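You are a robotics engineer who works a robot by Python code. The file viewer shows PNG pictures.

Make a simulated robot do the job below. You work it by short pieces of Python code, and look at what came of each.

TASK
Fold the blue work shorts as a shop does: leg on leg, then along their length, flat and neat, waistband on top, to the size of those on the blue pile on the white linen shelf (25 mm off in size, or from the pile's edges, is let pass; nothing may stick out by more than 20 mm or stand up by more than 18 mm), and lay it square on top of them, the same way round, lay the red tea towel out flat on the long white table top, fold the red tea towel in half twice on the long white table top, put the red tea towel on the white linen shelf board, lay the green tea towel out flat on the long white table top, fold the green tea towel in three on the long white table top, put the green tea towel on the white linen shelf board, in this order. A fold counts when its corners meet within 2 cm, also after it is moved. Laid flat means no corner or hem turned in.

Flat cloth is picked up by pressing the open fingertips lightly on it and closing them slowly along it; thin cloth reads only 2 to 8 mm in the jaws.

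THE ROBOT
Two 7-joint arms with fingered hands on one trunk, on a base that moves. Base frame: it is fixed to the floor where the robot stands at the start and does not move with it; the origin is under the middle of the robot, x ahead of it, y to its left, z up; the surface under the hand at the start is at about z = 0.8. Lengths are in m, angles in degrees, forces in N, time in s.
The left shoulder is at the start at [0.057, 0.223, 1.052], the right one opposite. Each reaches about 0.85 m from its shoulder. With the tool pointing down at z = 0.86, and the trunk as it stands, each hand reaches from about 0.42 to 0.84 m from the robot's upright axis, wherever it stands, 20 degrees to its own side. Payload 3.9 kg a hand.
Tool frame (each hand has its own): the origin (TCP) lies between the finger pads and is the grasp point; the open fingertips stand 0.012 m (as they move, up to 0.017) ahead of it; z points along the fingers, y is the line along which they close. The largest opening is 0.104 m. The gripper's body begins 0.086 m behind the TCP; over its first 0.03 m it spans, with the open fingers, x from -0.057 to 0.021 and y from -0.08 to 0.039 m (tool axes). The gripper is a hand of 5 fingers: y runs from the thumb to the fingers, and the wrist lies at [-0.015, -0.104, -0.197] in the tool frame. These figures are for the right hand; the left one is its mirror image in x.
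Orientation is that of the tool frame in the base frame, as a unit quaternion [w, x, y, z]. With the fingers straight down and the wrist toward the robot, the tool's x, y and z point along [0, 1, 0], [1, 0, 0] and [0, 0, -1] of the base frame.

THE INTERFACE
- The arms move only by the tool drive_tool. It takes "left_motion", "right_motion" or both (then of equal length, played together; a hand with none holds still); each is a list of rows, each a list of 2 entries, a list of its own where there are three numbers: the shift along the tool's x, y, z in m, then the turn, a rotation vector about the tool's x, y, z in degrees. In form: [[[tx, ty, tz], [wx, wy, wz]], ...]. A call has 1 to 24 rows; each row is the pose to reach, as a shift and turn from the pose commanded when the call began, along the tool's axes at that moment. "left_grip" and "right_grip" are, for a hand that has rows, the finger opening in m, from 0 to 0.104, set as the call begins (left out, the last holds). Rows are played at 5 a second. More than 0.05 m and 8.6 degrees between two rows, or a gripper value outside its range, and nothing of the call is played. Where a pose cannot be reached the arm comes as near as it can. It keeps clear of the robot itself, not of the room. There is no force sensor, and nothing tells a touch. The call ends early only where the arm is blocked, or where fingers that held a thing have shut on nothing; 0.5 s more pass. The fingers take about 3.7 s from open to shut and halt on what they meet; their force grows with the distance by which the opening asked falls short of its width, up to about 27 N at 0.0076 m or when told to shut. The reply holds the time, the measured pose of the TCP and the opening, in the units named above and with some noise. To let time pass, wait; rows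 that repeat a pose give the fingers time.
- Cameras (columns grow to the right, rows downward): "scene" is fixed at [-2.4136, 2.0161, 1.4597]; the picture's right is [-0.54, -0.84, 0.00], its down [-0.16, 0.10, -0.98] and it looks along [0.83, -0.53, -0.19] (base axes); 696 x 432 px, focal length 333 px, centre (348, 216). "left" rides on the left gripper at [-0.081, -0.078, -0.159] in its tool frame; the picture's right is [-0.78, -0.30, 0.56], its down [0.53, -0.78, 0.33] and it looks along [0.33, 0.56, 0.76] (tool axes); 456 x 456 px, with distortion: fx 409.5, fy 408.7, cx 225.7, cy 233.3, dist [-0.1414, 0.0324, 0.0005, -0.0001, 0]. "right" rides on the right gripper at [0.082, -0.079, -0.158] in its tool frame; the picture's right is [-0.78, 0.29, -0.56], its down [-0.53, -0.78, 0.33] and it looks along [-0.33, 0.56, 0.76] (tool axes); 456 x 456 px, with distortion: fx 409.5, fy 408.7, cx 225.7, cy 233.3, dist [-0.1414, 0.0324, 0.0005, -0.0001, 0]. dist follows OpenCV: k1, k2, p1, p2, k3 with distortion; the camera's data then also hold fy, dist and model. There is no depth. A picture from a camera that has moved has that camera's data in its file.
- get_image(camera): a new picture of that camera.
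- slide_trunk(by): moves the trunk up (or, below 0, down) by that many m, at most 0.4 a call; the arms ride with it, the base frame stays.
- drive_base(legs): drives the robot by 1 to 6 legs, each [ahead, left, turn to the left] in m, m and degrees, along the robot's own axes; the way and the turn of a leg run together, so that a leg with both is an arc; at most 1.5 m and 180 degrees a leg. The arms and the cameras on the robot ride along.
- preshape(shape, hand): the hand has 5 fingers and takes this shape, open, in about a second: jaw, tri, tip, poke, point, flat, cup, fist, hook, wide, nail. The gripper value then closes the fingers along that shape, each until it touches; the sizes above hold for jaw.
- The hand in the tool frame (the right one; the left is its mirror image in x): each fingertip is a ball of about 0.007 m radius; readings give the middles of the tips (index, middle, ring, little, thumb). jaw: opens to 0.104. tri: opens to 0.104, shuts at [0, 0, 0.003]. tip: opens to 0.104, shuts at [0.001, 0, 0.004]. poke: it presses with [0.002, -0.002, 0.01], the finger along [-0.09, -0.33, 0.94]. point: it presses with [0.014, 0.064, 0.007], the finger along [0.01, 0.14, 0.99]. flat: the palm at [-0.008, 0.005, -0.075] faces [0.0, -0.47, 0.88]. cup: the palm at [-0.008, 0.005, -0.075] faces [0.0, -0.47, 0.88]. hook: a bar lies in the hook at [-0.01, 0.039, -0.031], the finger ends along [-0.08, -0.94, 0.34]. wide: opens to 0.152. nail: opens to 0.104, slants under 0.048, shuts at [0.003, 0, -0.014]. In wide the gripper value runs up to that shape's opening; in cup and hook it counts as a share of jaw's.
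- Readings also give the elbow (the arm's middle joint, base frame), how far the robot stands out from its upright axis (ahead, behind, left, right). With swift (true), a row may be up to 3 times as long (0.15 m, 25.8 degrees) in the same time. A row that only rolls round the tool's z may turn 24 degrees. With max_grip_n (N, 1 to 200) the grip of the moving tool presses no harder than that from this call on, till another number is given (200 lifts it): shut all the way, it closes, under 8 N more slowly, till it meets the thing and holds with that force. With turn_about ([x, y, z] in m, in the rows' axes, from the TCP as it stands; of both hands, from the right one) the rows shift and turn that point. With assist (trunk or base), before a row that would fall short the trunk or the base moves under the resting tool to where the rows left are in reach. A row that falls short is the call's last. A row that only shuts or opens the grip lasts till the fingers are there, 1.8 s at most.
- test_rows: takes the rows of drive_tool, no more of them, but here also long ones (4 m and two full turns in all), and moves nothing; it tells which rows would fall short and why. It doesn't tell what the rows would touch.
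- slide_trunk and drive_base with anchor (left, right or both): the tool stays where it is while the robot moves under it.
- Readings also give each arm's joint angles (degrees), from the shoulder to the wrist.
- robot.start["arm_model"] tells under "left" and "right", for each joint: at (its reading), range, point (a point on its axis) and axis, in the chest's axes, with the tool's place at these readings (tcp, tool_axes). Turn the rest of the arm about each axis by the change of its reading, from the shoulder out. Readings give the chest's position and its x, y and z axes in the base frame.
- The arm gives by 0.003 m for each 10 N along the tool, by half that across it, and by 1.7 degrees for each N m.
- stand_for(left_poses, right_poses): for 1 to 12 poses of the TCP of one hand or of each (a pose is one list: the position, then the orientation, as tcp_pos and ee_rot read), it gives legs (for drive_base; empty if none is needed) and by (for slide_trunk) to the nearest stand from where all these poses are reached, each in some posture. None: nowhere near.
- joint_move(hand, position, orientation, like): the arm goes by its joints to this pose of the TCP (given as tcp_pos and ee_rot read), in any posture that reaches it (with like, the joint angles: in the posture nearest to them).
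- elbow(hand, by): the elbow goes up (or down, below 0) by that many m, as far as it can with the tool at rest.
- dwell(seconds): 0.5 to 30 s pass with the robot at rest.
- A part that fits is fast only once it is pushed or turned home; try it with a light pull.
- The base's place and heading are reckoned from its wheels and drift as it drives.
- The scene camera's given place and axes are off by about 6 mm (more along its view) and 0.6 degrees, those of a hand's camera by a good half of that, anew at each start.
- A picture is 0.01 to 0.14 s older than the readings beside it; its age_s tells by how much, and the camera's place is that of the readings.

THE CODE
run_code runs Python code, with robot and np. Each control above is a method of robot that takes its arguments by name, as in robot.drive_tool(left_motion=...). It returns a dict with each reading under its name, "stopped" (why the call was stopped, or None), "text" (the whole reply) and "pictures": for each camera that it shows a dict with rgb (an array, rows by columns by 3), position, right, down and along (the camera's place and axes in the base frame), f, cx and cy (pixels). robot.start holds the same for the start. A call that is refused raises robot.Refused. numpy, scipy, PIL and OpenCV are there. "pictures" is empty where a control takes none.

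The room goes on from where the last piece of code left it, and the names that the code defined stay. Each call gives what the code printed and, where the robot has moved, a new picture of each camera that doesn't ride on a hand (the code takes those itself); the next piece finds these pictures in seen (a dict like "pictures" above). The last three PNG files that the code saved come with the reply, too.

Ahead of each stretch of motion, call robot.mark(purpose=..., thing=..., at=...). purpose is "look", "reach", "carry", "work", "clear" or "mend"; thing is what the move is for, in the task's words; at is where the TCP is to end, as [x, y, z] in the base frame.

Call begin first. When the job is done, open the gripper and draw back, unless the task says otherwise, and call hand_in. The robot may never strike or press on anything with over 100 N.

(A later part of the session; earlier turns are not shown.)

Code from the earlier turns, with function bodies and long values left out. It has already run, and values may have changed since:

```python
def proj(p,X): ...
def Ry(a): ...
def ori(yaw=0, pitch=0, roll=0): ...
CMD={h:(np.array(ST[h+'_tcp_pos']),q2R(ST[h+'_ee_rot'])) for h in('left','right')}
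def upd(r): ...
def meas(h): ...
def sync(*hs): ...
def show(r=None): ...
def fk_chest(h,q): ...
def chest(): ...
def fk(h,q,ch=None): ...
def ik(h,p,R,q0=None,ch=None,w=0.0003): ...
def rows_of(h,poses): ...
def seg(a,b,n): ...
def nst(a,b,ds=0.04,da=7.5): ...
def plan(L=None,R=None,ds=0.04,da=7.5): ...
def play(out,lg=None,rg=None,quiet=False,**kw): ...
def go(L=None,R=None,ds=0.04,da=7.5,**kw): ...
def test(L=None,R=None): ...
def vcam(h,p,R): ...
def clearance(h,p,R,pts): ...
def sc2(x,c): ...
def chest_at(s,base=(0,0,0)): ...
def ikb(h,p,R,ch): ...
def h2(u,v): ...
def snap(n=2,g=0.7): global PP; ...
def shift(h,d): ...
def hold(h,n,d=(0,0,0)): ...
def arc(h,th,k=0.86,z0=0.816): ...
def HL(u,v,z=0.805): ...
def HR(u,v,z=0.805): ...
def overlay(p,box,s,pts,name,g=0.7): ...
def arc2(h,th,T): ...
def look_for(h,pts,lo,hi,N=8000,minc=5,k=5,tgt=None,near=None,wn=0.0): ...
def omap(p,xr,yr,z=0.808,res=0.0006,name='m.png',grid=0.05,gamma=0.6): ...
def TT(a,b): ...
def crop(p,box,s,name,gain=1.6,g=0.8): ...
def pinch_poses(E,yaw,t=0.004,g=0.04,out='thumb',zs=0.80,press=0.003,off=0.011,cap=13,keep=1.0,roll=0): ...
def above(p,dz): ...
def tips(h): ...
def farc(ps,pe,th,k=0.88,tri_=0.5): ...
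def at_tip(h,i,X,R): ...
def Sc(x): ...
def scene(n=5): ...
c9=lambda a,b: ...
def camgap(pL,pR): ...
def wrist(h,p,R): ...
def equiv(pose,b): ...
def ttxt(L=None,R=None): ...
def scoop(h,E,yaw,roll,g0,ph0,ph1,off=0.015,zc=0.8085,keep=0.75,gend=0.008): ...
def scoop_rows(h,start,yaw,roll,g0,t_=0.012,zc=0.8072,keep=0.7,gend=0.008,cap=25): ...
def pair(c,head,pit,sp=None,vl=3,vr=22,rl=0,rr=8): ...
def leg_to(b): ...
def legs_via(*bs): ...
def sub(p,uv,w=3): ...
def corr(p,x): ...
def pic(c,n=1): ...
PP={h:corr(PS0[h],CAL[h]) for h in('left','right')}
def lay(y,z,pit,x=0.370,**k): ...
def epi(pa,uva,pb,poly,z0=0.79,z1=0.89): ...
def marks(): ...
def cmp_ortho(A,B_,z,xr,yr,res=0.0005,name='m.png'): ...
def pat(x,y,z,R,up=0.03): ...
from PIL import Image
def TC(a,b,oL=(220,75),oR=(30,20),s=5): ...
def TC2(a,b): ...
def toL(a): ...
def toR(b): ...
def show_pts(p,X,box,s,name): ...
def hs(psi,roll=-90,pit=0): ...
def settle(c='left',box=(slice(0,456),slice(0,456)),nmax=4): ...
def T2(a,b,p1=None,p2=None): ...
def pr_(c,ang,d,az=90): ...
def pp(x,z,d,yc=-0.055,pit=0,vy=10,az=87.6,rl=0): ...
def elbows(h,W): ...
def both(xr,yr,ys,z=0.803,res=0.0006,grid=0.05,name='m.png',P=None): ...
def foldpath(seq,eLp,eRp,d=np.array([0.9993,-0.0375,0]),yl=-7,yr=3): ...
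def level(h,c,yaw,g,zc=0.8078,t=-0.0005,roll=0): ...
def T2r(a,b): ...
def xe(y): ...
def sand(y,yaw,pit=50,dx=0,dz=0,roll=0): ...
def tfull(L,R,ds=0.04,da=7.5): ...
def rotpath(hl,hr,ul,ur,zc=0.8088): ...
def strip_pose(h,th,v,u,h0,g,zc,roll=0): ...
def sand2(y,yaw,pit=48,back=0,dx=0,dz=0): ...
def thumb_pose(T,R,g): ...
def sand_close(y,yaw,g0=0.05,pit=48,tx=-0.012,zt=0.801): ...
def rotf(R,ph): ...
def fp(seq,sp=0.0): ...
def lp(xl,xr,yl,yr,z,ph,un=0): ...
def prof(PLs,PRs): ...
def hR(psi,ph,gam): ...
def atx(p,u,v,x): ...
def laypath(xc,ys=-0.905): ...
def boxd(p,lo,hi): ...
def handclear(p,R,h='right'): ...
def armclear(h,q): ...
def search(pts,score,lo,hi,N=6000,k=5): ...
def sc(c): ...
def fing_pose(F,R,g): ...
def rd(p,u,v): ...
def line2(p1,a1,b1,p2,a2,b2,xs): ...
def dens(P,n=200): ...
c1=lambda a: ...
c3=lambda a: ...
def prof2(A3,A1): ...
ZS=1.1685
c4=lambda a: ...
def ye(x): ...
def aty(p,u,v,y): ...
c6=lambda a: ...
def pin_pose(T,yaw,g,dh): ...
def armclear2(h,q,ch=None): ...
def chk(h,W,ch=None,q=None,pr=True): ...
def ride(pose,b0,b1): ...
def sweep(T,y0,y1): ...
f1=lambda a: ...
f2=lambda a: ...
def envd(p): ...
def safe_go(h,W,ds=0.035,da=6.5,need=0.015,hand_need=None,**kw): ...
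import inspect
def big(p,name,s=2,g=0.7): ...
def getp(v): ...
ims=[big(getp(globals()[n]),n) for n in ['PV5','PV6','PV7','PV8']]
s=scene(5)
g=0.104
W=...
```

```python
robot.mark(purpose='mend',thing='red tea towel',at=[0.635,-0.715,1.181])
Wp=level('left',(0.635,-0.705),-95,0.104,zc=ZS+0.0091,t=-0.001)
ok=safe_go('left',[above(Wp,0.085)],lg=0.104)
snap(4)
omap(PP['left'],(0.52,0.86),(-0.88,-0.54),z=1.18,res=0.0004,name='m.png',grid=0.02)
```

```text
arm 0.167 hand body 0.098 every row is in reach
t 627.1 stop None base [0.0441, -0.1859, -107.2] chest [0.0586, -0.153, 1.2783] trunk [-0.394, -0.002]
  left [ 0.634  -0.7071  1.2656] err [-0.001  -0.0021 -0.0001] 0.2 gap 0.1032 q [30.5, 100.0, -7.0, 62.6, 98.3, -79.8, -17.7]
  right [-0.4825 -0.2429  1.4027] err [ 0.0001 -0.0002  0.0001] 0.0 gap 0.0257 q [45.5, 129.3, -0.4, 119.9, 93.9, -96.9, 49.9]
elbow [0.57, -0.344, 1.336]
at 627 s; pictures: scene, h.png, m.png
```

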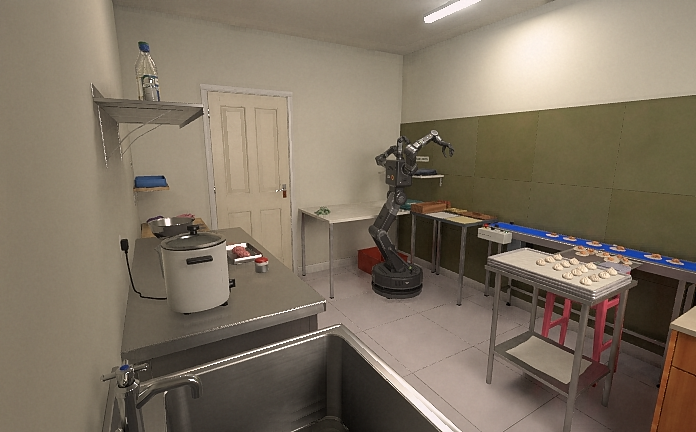

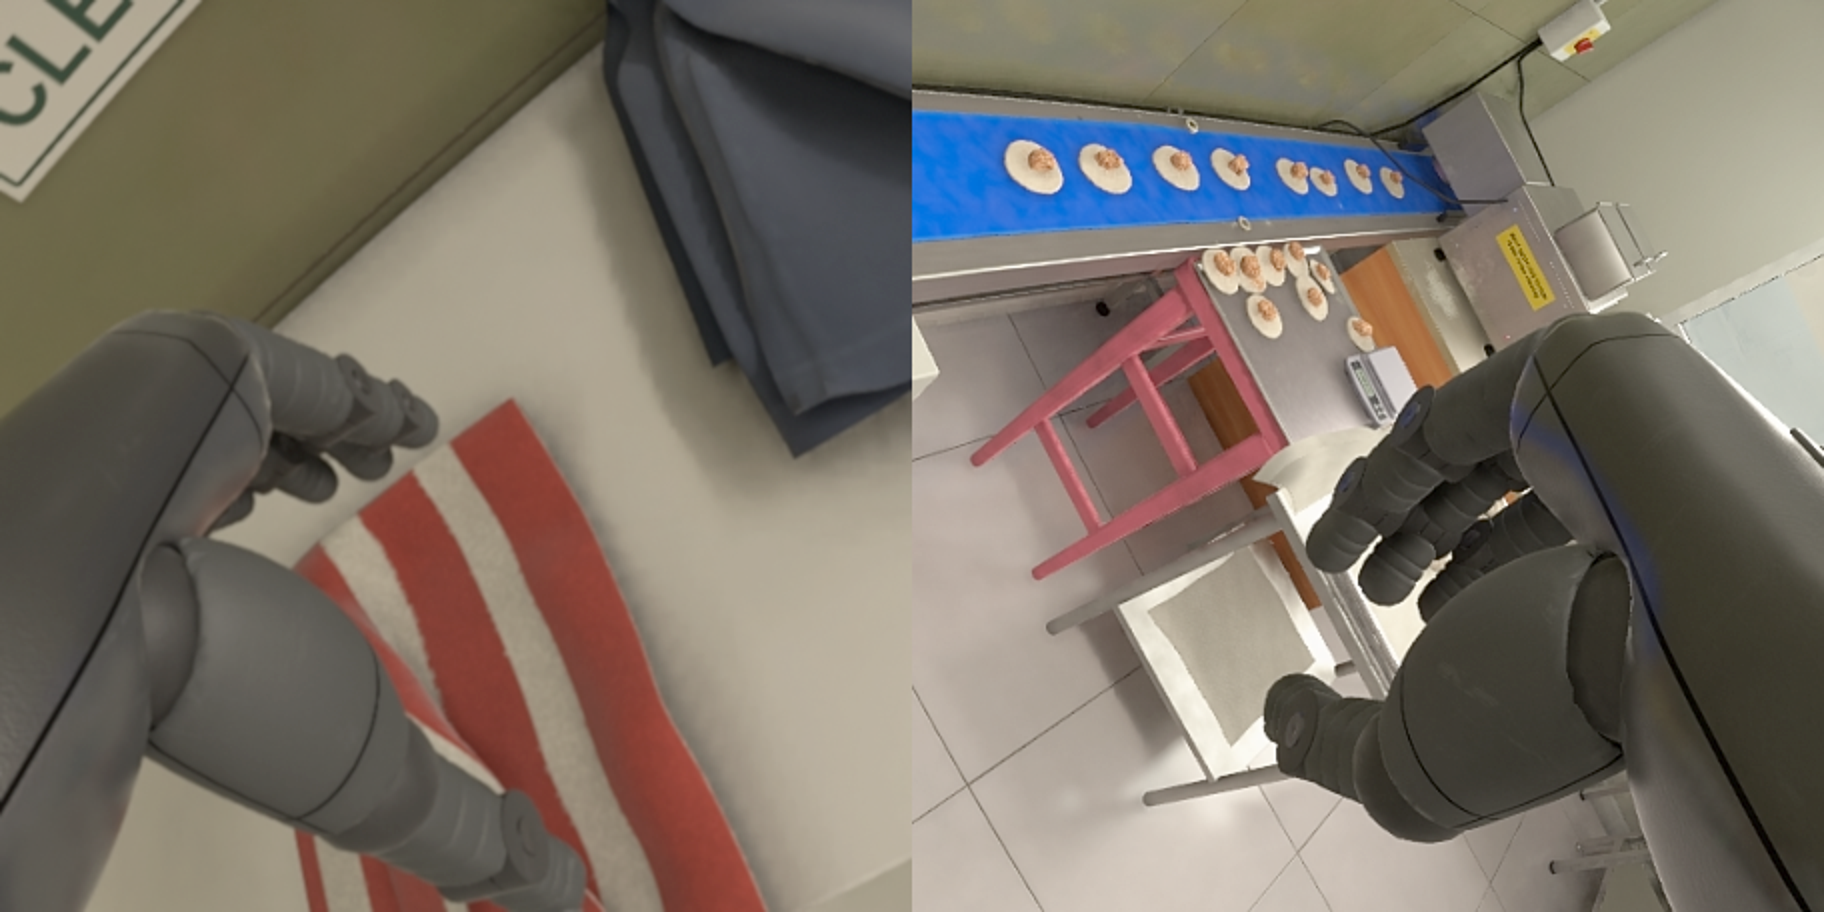

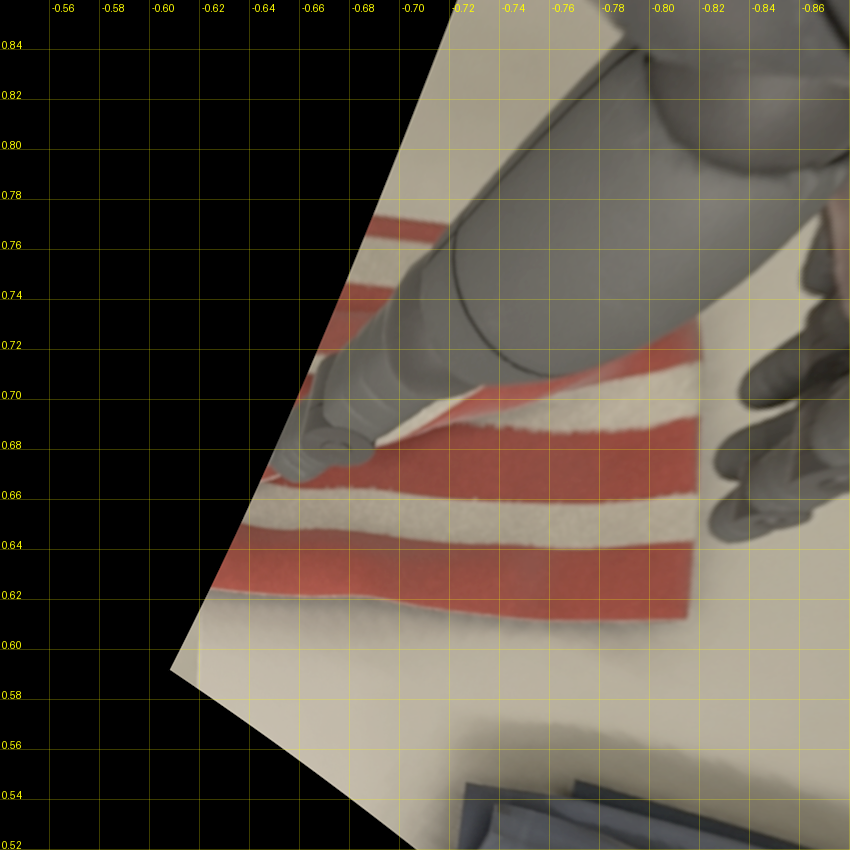

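```python
g=0.104;zc=ZS+0.0091
Wp=level('left',(0.637,-0.712),-93,g,zc=zc,t=-0.001)
ok=safe_go('left',[above(Wp,0.02),Wp],ds=[0.035,0.008],max_grip_n=27)
W=[]
for f in np.linspace(0,1,5)[1:]:
    W.append(level('left',(0.637+0.10*f,-0.712-0.02*np.sin(np.pi*f)),-93+85*f,g,zc=zc,t=-0.001))
ok=safe_go('left',W[:2],ds=0.012,da=4.5,max_grip_n=27)
snap(3)
```

```text
arm 0.145 hand body 0.032 every row is in reach
t 628.7 stop None base [0.0441, -0.1859, -107.2] chest [0.058, -0.1521, 1.2783] trunk [-0.394, -0.002]
  left [ 0.6358 -0.7138  1.1834] err [-0.0012 -0.0018  0.0027] 0.7 gap 0.1032 q [47.3, 102.9, -41.7, 69.8, 106.1, -62.5, -16.3]
  right [-0.4832 -0.2426  1.4023] err [-0.0006  0.0001 -0.0003] 0.0 gap 0.0257 q [45.3, 129.2, -0.3, 119.9, 93.9, -96.8, 50.0]
elbow [0.576, -0.322, 1.331]
arm 0.124 hand body 0.032 every row is in reach
t 631.2 stop None base [0.0441, -0.1859, -107.2] chest [0.0578, -0.153, 1.2783] trunk [-0.394, -0.002]
  left [ 0.6854 -0.7356  1.1835] err [-0.0016 -0.0036  0.0028] 0.6 gap 0.0965 q [30.8, 97.3, -20.9, 68.1, 72.2, -69.5, 33.3]
  right [-0.4833 -0.2431  1.4023] err [-0.0007 -0.0004 -0.0003] 0.0 gap 0.0257 q [45.5, 129.2, -0.3, 119.9, 93.9, -96.8, 49.9]
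elbow [0.57, -0.354, 1.318]
at 634 s; pictures: scene, h.png
```

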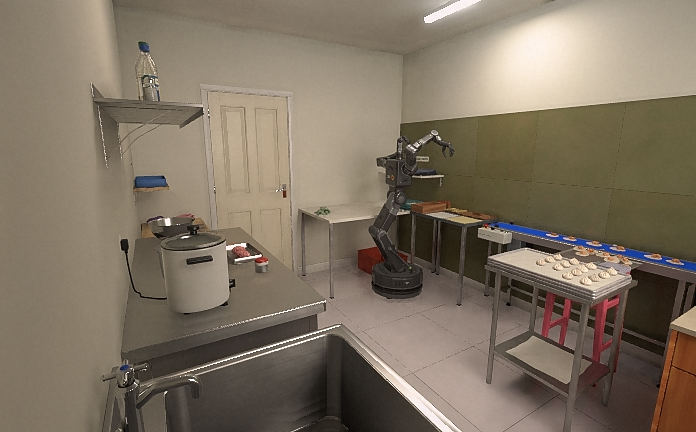

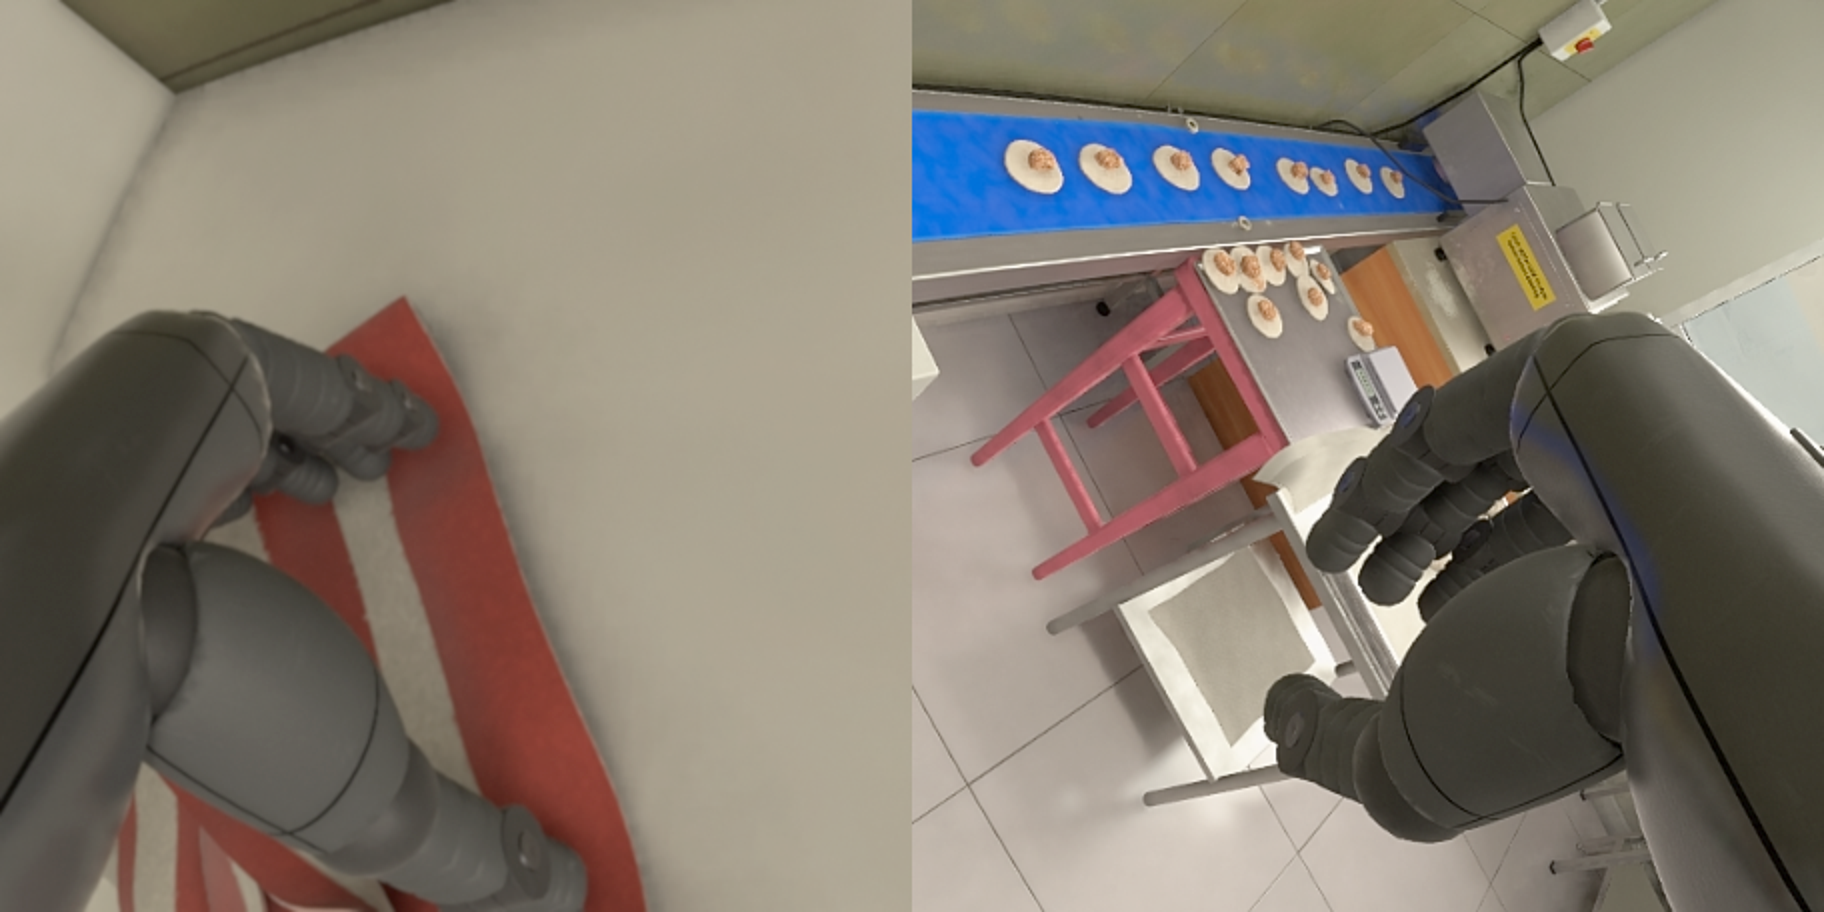

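```python
print(CMD['right'][0],CMD['right'][1].round(2))
for pos,yaw,pit in [((0.10,-0.56,1.24),35,45),((0.12,-0.54,1.24),30,45),((0.08,-0.58,1.26),25,45),((0.08,-0.58,1.26),15,45)]:
    w=(np.array(pos),ori(yaw,pit,0));c=vcam('right',*w)
    print(pos,yaw,np.round(c['position'],3),np.round(c['along'],2),[np.round(proj(c,np.array(X)),0) for X in [(0.62,-0.6,1.17),(0.85,-0.62,1.17),(0.7,-0.59,1.07)]])
    chk('right',[w]);print(tfull(None,[w])[:200])
```

```text
[-0.4826 -0.2427  1.4026] [[ 0.46 -0.84 -0.28]
 [-0.86 -0.5   0.08]
 [-0.21  0.21 -0.96]]
(0.1, -0.56, 1.24) 35 [-0.085 -0.588  1.295] [ 0.95  0.26 -0.15] [array([[309., 315.]]), array([[326., 306.]]), array([[276., 344.]])]
[ 0.1  -0.56  1.24] [-64. 145.  60. 105. 162. -63. 170.] 0.1873 elbow [-0.408 -0.315  1.393] arm 0.337 hand 0.062
right hand would fall short: row 5, 6, 7, 8, 9, 10, 11, 12, 13, 14, 15, 16, 17, 18, 19, 20, 21, 22, 23 (row 5: joint 2, 6 at its end (1 is at the shoulder); short by 0.024 m and 6.0 degrees; another p
(0.12, -0.54, 1.24) 30 [-0.067 -0.552  1.295] [ 0.97  0.18 -0.15] [array([[296., 307.]]), array([[310., 294.]]), array([[262., 336.]])]
[ 0.12 -0.54  1.24] [-64. 145.  60. 111. 162. -56. 170.] 0.1867 elbow [-0.408 -0.315  1.393] arm 0.338 hand 0.058
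right hand would fall short: row 5, 6, 7, 8, 9, 10, 11, 12, 13, 14, 15, 16, 17, 18, 19, 20, 21, 22, 23, 24 (row 5: joint 2, 6 at its end (1 is at the shoulder); short by 0.022 m and 6.0 degrees; anoth
(0.08, -0.58, 1.26) 25 [-0.107 -0.576  1.315] [ 0.99  0.09 -0.15] [array([[253., 281.]]), array([[269., 269.]]), array([[222., 308.]])]
[ 0.08 -0.58  1.26] [-64. 145.  61. 101. 162. -64. 170.] 0.1788 elbow [-0.408 -0.315  1.393] arm 0.322 hand 0.084
right hand would fall short: row 5, 6, 7, 8, 9, 10, 11, 12, 13, 14, 15, 16, 17, 18, 19, 20, 21, 22, 23, 24 (row 5: joint 2, 6 at its end (1 is at the shoulder); short by 0.023 m and 6.0 degrees; anoth
(0.08, -0.58, 1.26) 15 [-0.103 -0.544  1.315] [ 0.99 -0.08 -0.15] [array([[211., 248.]]), array([[224., 234.]]), array([[180., 276.]])]
[ 0.08 -0.58  1.26] [ 70.   3. -47.  73. 127. -77. -56.] 0.0 elbow [-0.262 -0.422  1.18 ] arm 0.226 hand 0.087
right hand would fall short: row 19, 20, 21, 22, 23 (row 19: joint 1, 5 at its end (1 is at the shoulder); short by 0.016 m and 4.0 degrees; another posture of the arm reaches the last pose; with assi
at 637 s; pictures: scene
```

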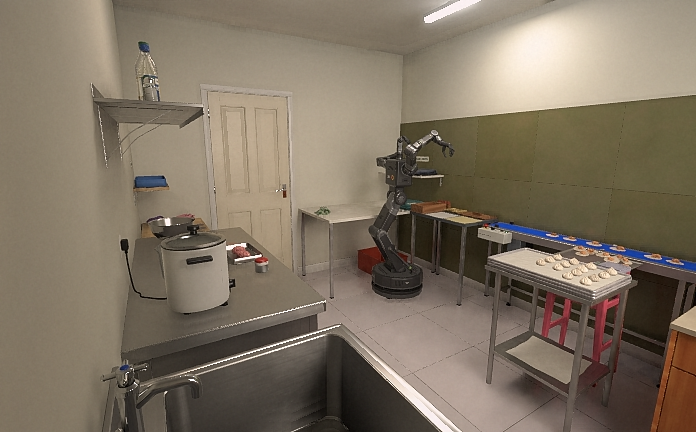

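```python
g=0.104
W2=[level('left',(0.712,-0.715),-29,g,zc=zc,t=-0.001),level('left',(0.737,-0.695),-8,g,zc=zc,t=-0.001),level('left',(0.742,-0.672),-6,g,zc=zc,t=-0.001)]
ok=safe_go('left',W2,ds=[0.012,0.012,0.008],da=4.5,max_grip_n=27)
snap(3)
print(tips('left'))
```

```text
arm 0.112 hand body 0.032 every row is in reach
t 642.7 stop None base [0.0442, -0.1859, -107.2] chest [0.0576, -0.1528, 1.2793] trunk [-0.394, -0.002]
  left [ 0.7408 -0.6744  1.1833] err [-0.0012 -0.0024  0.0026] 0.7 gap 0.0968 q [27.1, 95.0, -14.5, 65.4, 52.7, -91.2, 69.6]
  right [-0.4835 -0.243   1.4022] err [-0.0009 -0.0003 -0.0004] 0.0 gap 0.0257 q [45.6, 129.2, -0.5, 120.1, 93.8, -96.8, 50.0]
elbow [0.568, -0.362, 1.31]
[[ 0.7982 -0.6869  1.1815]
 [ 0.8008 -0.6704  1.1801]
 [ 0.8044 -0.653   1.1841]
 [ 0.8018 -0.6373  1.2024]
 [ 0.6816 -0.6678  1.1814]]
at 645 s; pictures: scene, h.png
```

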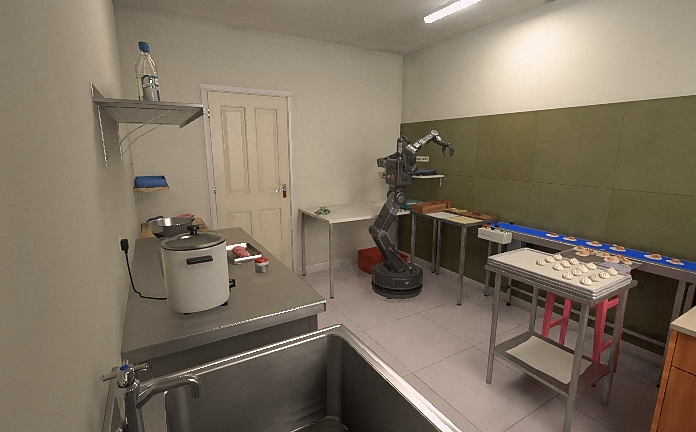

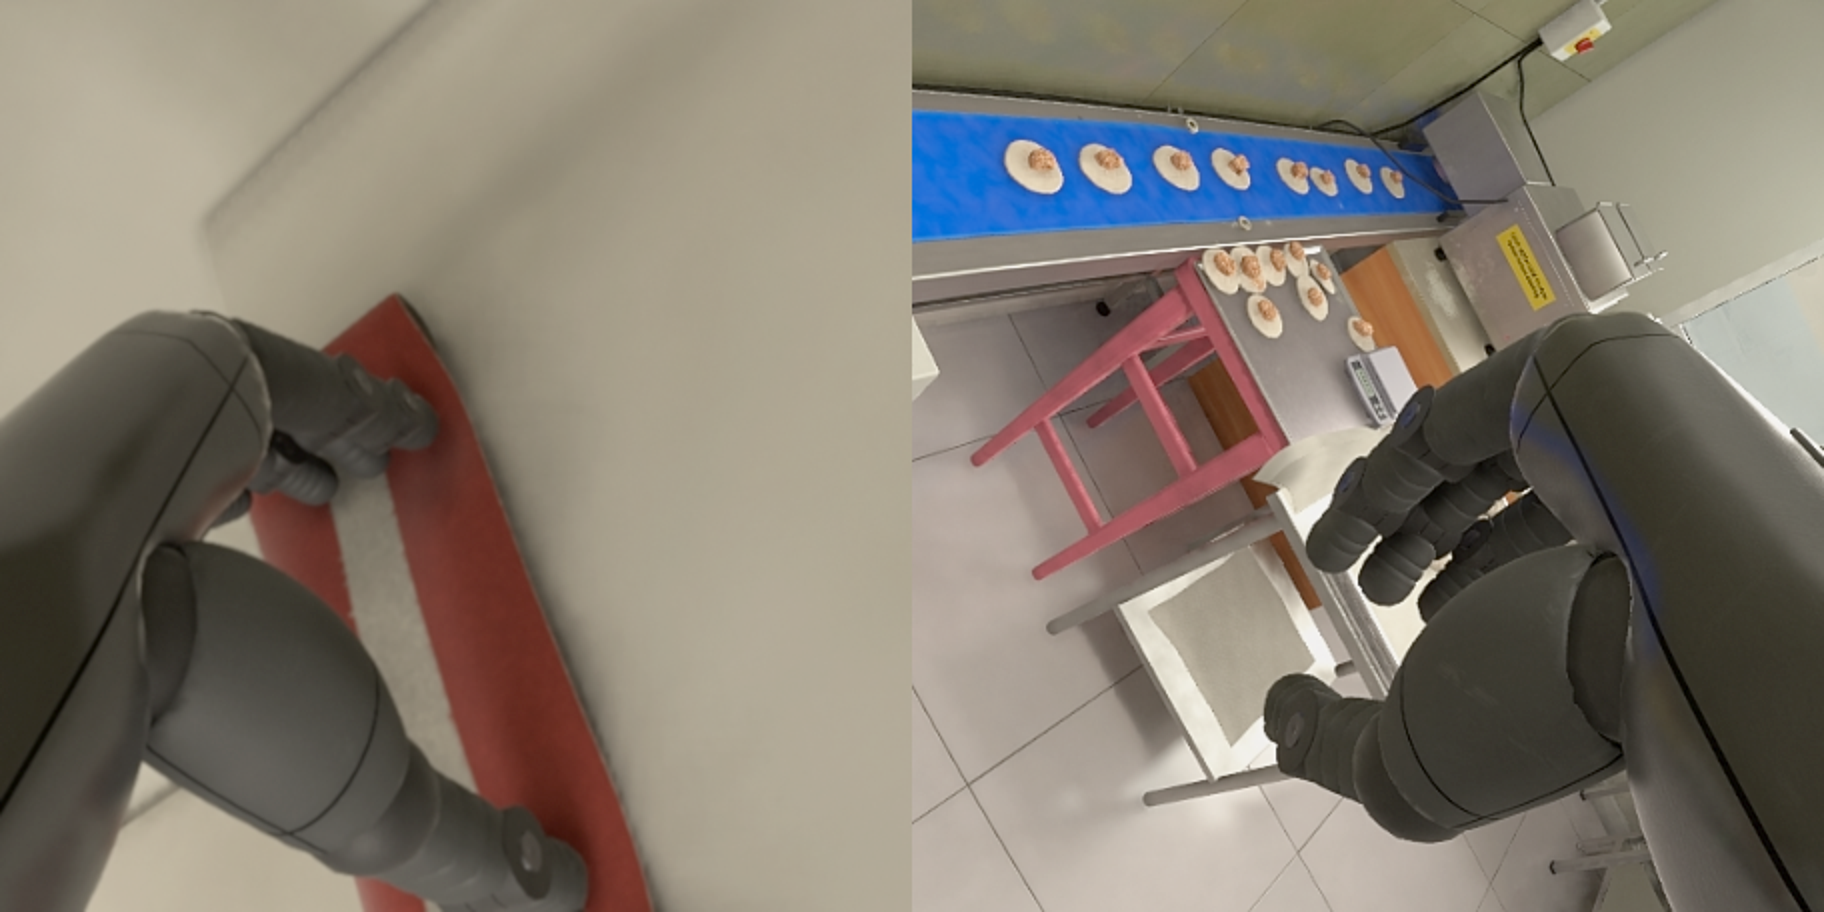

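```python
g=0.104
W3=[level('left',(0.742,-0.657),-5,g,zc=zc,t=-0.001)]
ok=safe_go('left',W3,ds=0.008,da=4.5,max_grip_n=27,quiet=True)
snap(1);PA=PP['left']
W4=[level('left',(0.745,-0.735),-8,g,zc=zc,t=-0.001),level('left',(0.755,-0.765),-20,g,zc=zc,t=-0.001)]
chk('left',W4+[level('left',(0.78,-0.77),-50,g,zc=zc,t=-0.001),level('left',(0.80,-0.77),-75,g,zc=zc,t=-0.001),level('left',(0.81,-0.77),-93,g,zc=zc,t=-0.001)])
ok=safe_go('left',W4,ds=0.009,da=4,max_grip_n=27)
snap(3)
```

```text
arm 0.119 hand body 0.032 every row is in reach
elbow [0.571, -0.343, 1.335]
[ 0.745 -0.735  1.181] [ 75.  73. -36.  44.  24. -92.  53.] 0.0 elbow [ 0.523 -0.45   1.268] arm 0.087 hand -0.003
[ 0.755 -0.765  1.181] [ 85.  68. -37.  30.  22. -81.  38.] 0.0 elbow [ 0.505 -0.473  1.285] arm 0.084 hand -0.003
[ 0.78  -0.77   1.181] [104.  66. -41.   7.  33. -64.  -6.] 0.0028 elbow [ 0.499 -0.473  1.33 ] arm 0.116 hand -0.003
[ 0.8   -0.77   1.181] [105.  71. -49.   7.  56. -64. -37.] 0.0206 elbow [ 0.517 -0.454  1.324] arm 0.13 hand -0.003
[ 0.81  -0.77   1.181] [104.  72. -42.   7.  58. -68. -56.] 0.0362 elbow [ 0.521 -0.449  1.322] arm 0.129 hand -0.003
arm 0.076 hand body 0.032 every row is in reach
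t 654.2 stop None base [0.0441, -0.1859, -107.2] chest [0.0574, -0.1531, 1.2793] trunk [-0.394, -0.002]
  left [ 0.7538 -0.7671  1.183 ] err [-0.0012 -0.0021  0.0023] 0.6 gap 0.1027 q [81.0, 65.2, -20.9, 31.1, 9.4, -82.6, 34.4]
  right [-0.4835 -0.2428  1.4023] err [-0.0009 -0.0001 -0.0003] 0.2 gap 0.0257 q [45.7, 129.2, -0.5, 120.1, 93.8, -96.9, 50.0]
elbow [0.496, -0.485, 1.276]
at 654 s; pictures: scene, h.png
```

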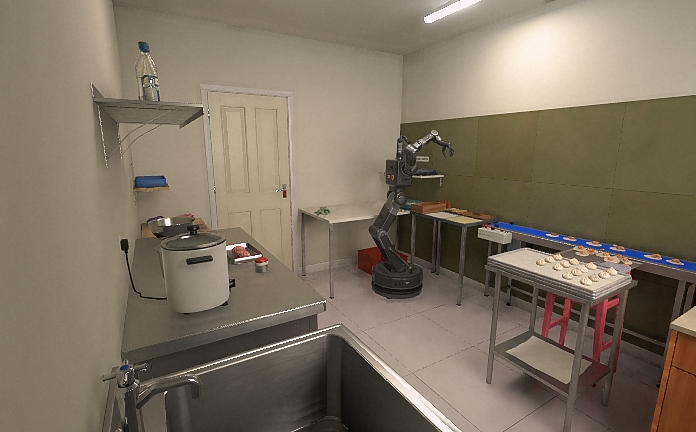

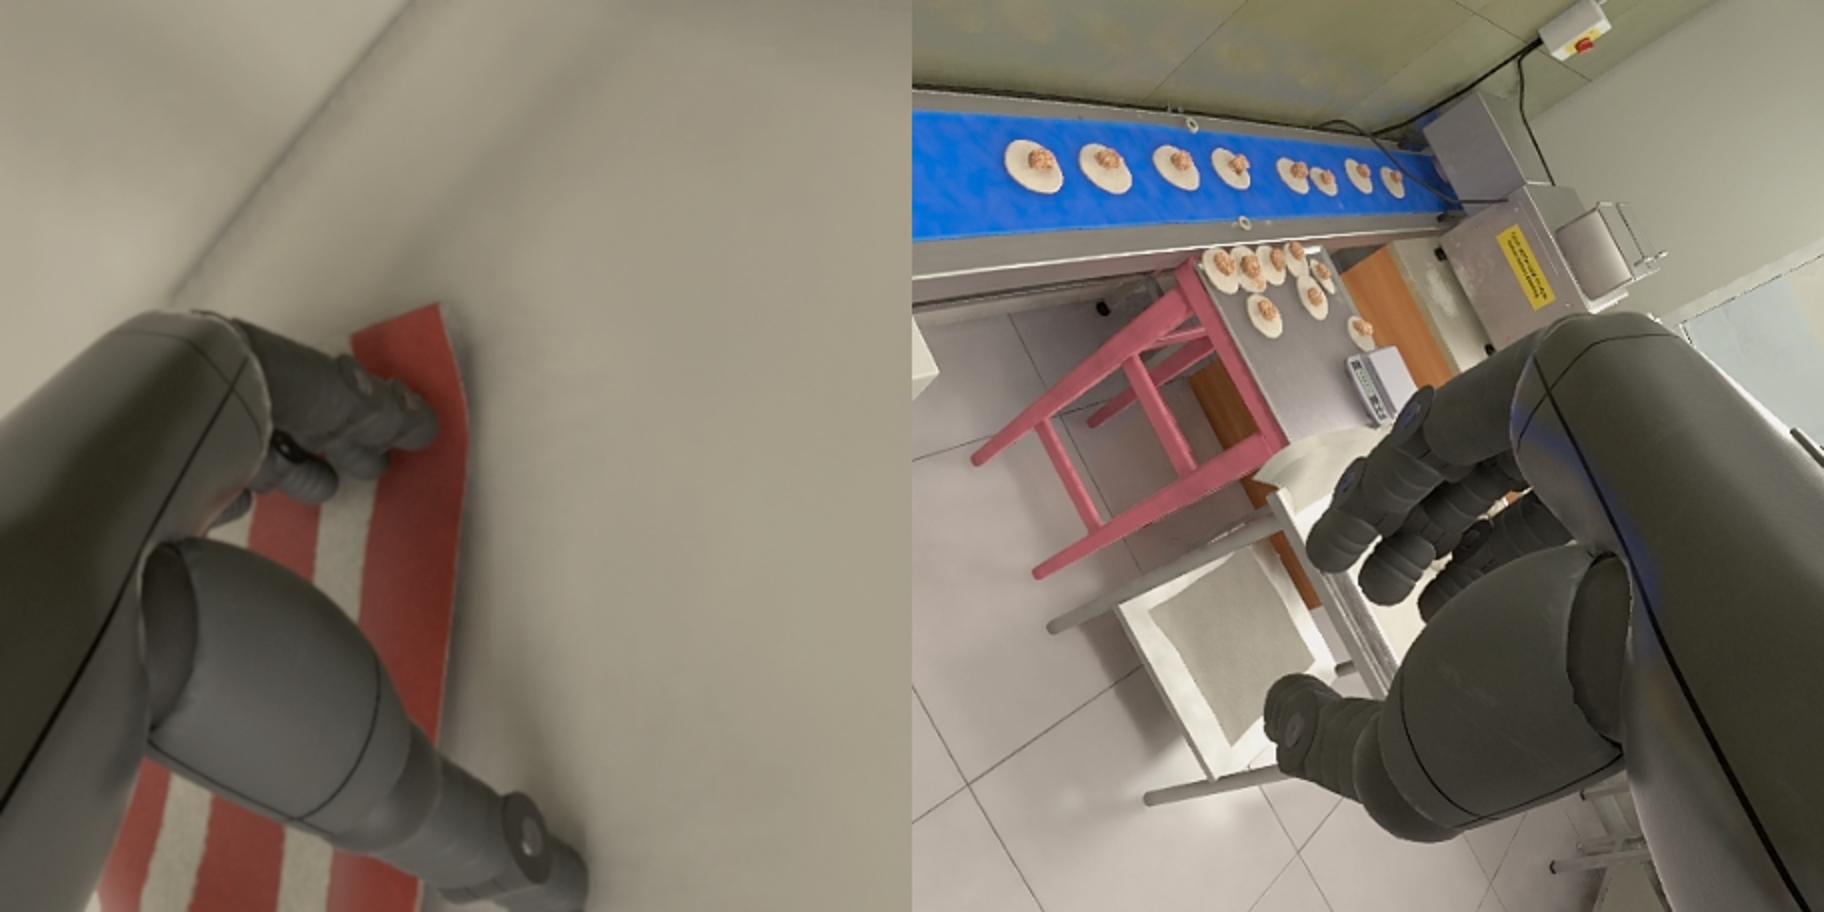

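```python
for uv in [(440,303),(352,335),(466,450),(450,650),(420,900),(320,880),(240,880),(180,880),(100,890)]: print(uv,HL(*uv,1.174))
print(tips('left'))
omap(PP['left'],(0.56,0.92),(-0.90,-0.54),z=1.174,res=0.0004,name='m.png',grid=0.02)
Image.fromarray(big(PA,'')).save('a.png')
```

```text
(440, 303) [ 0.8322 -0.8234  1.174 ]
(352, 335) [ 0.8556 -0.7984  1.174 ]
(466, 450) [ 0.7881 -0.7969  1.174 ]
(450, 650) [ 0.7518 -0.7589  1.174 ]
(420, 900) [ 0.7141 -0.7156  1.174 ]
(320, 880) [ 0.7364 -0.6942  1.174 ]
(240, 880) [ 0.7541 -0.6712  1.174 ]
(180, 880) [ 0.7694 -0.6511  1.174 ]
(100, 890) [ 0.7905 -0.618   1.174 ]
[[ 0.8067 -0.7926  1.181 ]
 [ 0.8128 -0.7765  1.1809]
 [ 0.8207 -0.7611  1.1839]
 [ 0.8218 -0.7454  1.2023]
 [ 0.6972 -0.7478  1.1808]]
at 654 s; pictures: m.png, a.png
```

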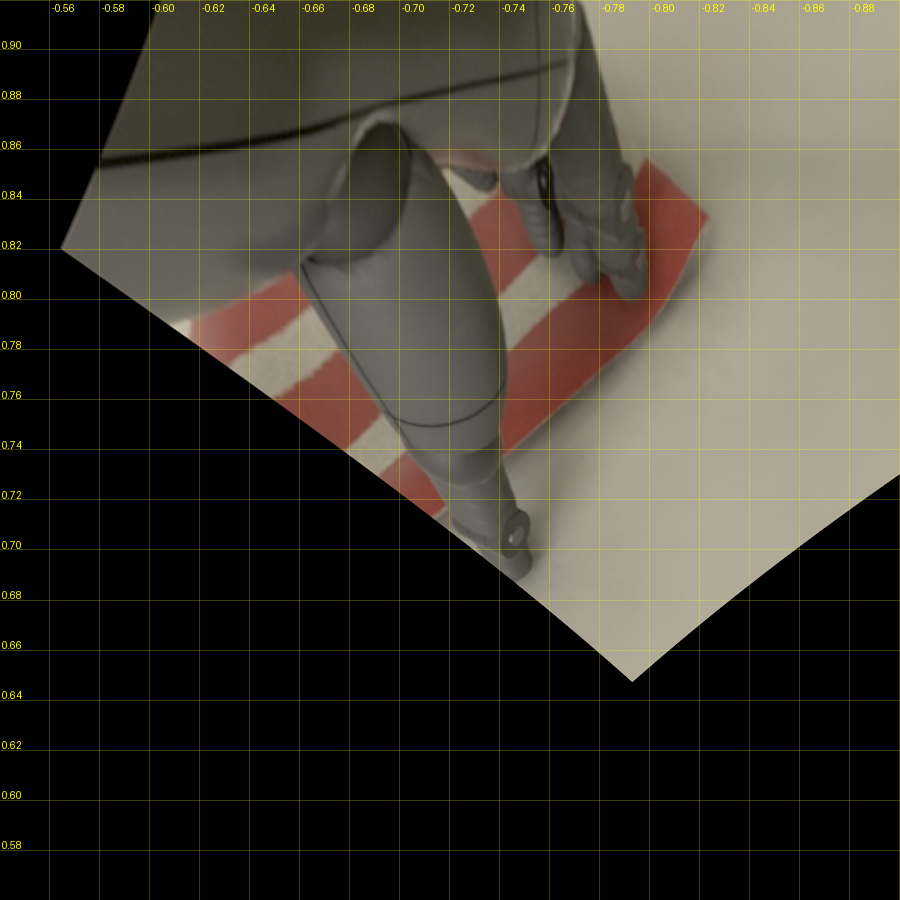

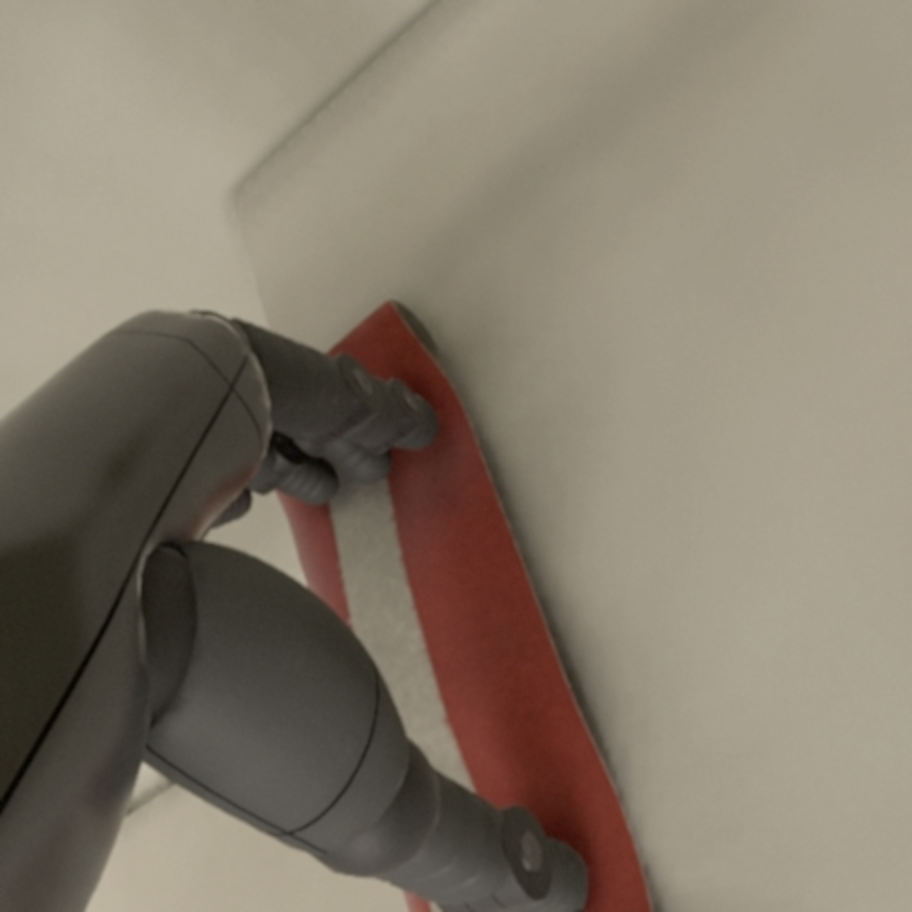

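```python
zc=ZS+0.0086;g=0.08
Wp=level('left',(0.791,-0.70),-70,g,zc=zc,t=0.0)
Wl=[level('left',(0.791-0.105*f,-0.70-0.12*f),-70+45*f,g,zc=zc,t=0.0) for f in (0.33,0.66,1)]
chk('left',[Wp]+Wl)
ok=safe_go('left',[above(CMD['left'],0.03),(Wp[0]+np.array([0.0,0.03,0.11]),ori(-80,5,0))],ds=[0.015,0.035],lg=0.08)
snap(4)
omap(PP['left'],(0.60,0.98),(-0.90,-0.52),z=1.175,res=0.0004,name='m.png',grid=0.02)
```

```text
[ 0.791 -0.7    1.181] [ 70.  80. -11.  30.  50. -78. -26.] 0.0 elbow [ 0.548 -0.412  1.278] arm 0.141 hand -0.003
[ 0.756 -0.74   1.181] [ 57.  79. -11.  43.  47. -77.   2.] 0.0 elbow [ 0.546 -0.414  1.261] arm 0.119 hand -0.003
[ 0.722 -0.779  1.181] [ 67.  71. -18.  44.  30. -82.  22.] 0.0 elbow [ 0.52  -0.453  1.254] arm 0.089 hand -0.003
[ 0.686 -0.82   1.181] [ 81.  60. -27.  34.  13. -84.  38.] 0.0 elbow [ 0.474 -0.503  1.271] arm 0.037 hand -0.003
arm 0.076 hand body 0.047 every row is in reach
t 657.8 stop None base [0.0441, -0.1859, -107.2] chest [0.0588, -0.153, 1.2793] trunk [-0.394, -0.002]
  left [ 0.789  -0.6719  1.2897] err [-0.002  -0.0019 -0.001 ] 0.3 gap 0.08 q [142.6, 69.5, -29.3, 4.7, 10.1, -82.8, -48.0]
  right [-0.4823 -0.2433  1.4026] err [ 0.0003 -0.0006  0.    ] 0.0 gap 0.0257 q [45.5, 129.1, -0.5, 120.0, 93.8, -96.8, 50.0]
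elbow [0.53, -0.408, 1.389]
at 658 s; pictures: scene, h.png, m.png
```

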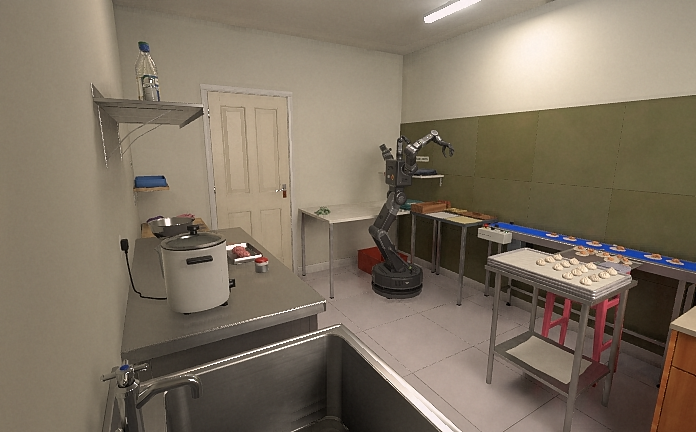

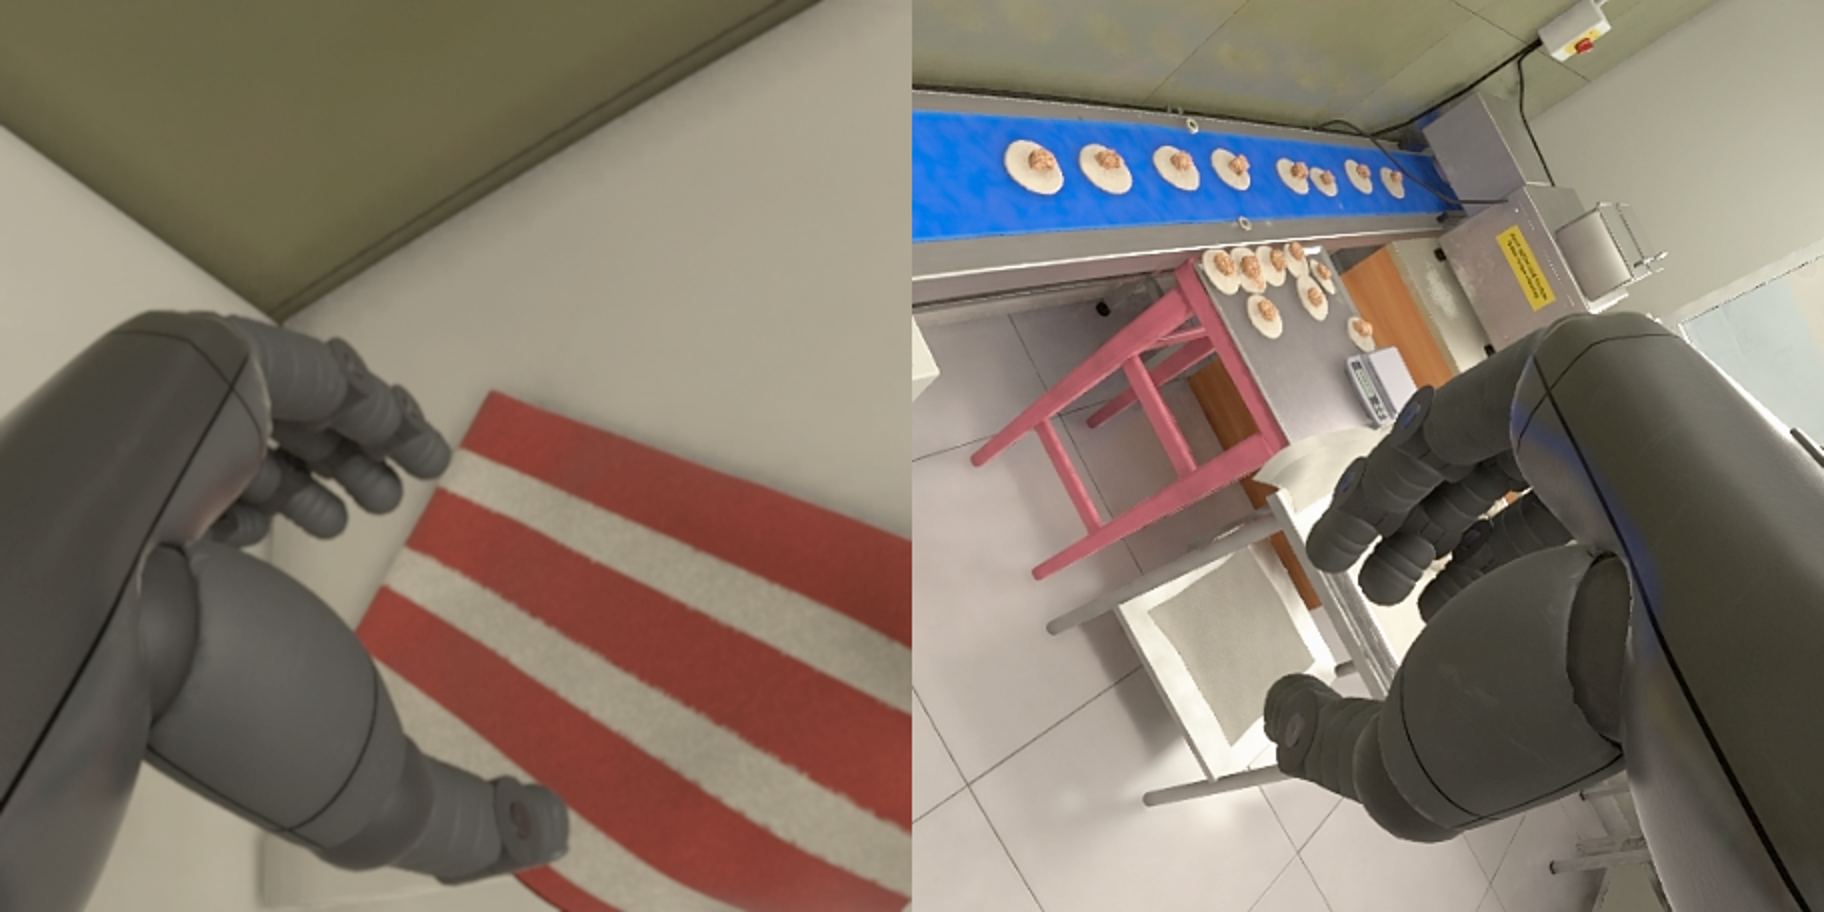

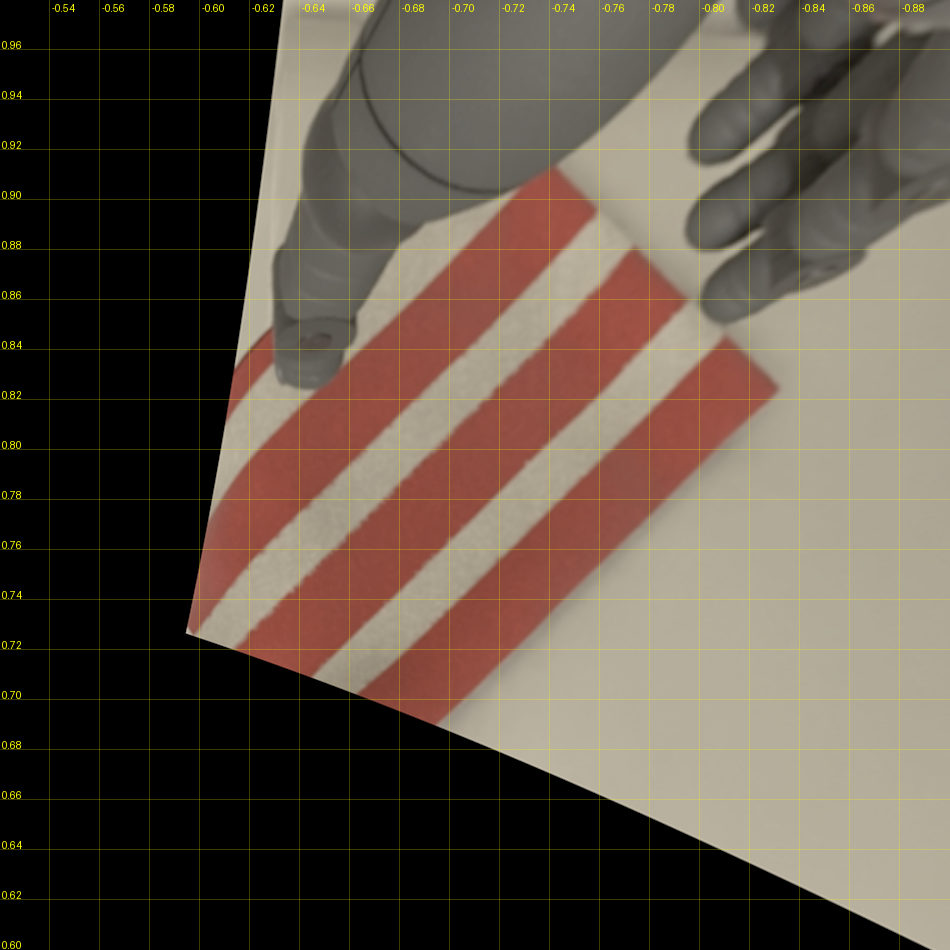

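```python
zc=ZS+0.0086;g=0.08
Wp=level('left',(0.781,-0.6925),-70,g,zc=zc,t=0.0)
ok=safe_go('left',[above(Wp,0.025),Wp],ds=[0.03,0.009],max_grip_n=27)
print(tips('left'))
Wl=[level('left',(0.781-0.10*f**1.3,-0.6925-0.105*f**0.8),-70+42*f,g,zc=zc,t=0.0) for f in (0.2,0.45,0.7)]
if ok: ok=safe_go('left',Wl,ds=0.011,da=4,max_grip_n=27)
snap(2)
```

```text
arm 0.142 hand body 0.033 every row is in reach
t 659.9 stop None base [0.0441, -0.1859, -107.2] chest [0.0576, -0.1526, 1.2794] trunk [-0.394, -0.002]
  left [ 0.7791 -0.6941  1.184 ] err [-0.0019 -0.0016  0.0033] 0.4 gap 0.0795 q [51.0, 75.3, 23.3, 40.2, 34.8, -85.8, -25.9]
  right [-0.4836 -0.2427  1.4022] err [-0.001   0.     -0.0004] 0.2 gap 0.0257 q [45.6, 129.1, -0.4, 120.1, 93.7, -96.9, 50.1]
elbow [0.542, -0.42, 1.247]
[[ 0.7894 -0.7394  1.181 ]
 [ 0.8057 -0.7352  1.1808]
 [ 0.8216 -0.7288  1.1848]
 [ 0.835  -0.7257  1.1994]
 [ 0.7637 -0.6495  1.1801]]
arm 0.066 hand body 0.033 every row is in reach
t 663.2 stop None base [0.0441, -0.1859, -107.2] chest [0.0578, -0.1528, 1.2793] trunk [-0.394, -0.002]
  left [ 0.7175 -0.7726  1.184 ] err [-0.0006 -0.0012  0.0033] 0.3 gap 0.0793 q [60.7, 64.1, 6.4, 49.1, 13.2, -87.0, 15.1]
  right [-0.4833 -0.2428  1.4024] err [-0.0007 -0.0001 -0.0002] 0.0 gap 0.0257 q [45.6, 129.1, -0.4, 120.1, 93.7, -96.9, 50.0]
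elbow [0.501, -0.473, 1.228]
at 663 s; pictures: scene, h.png
```

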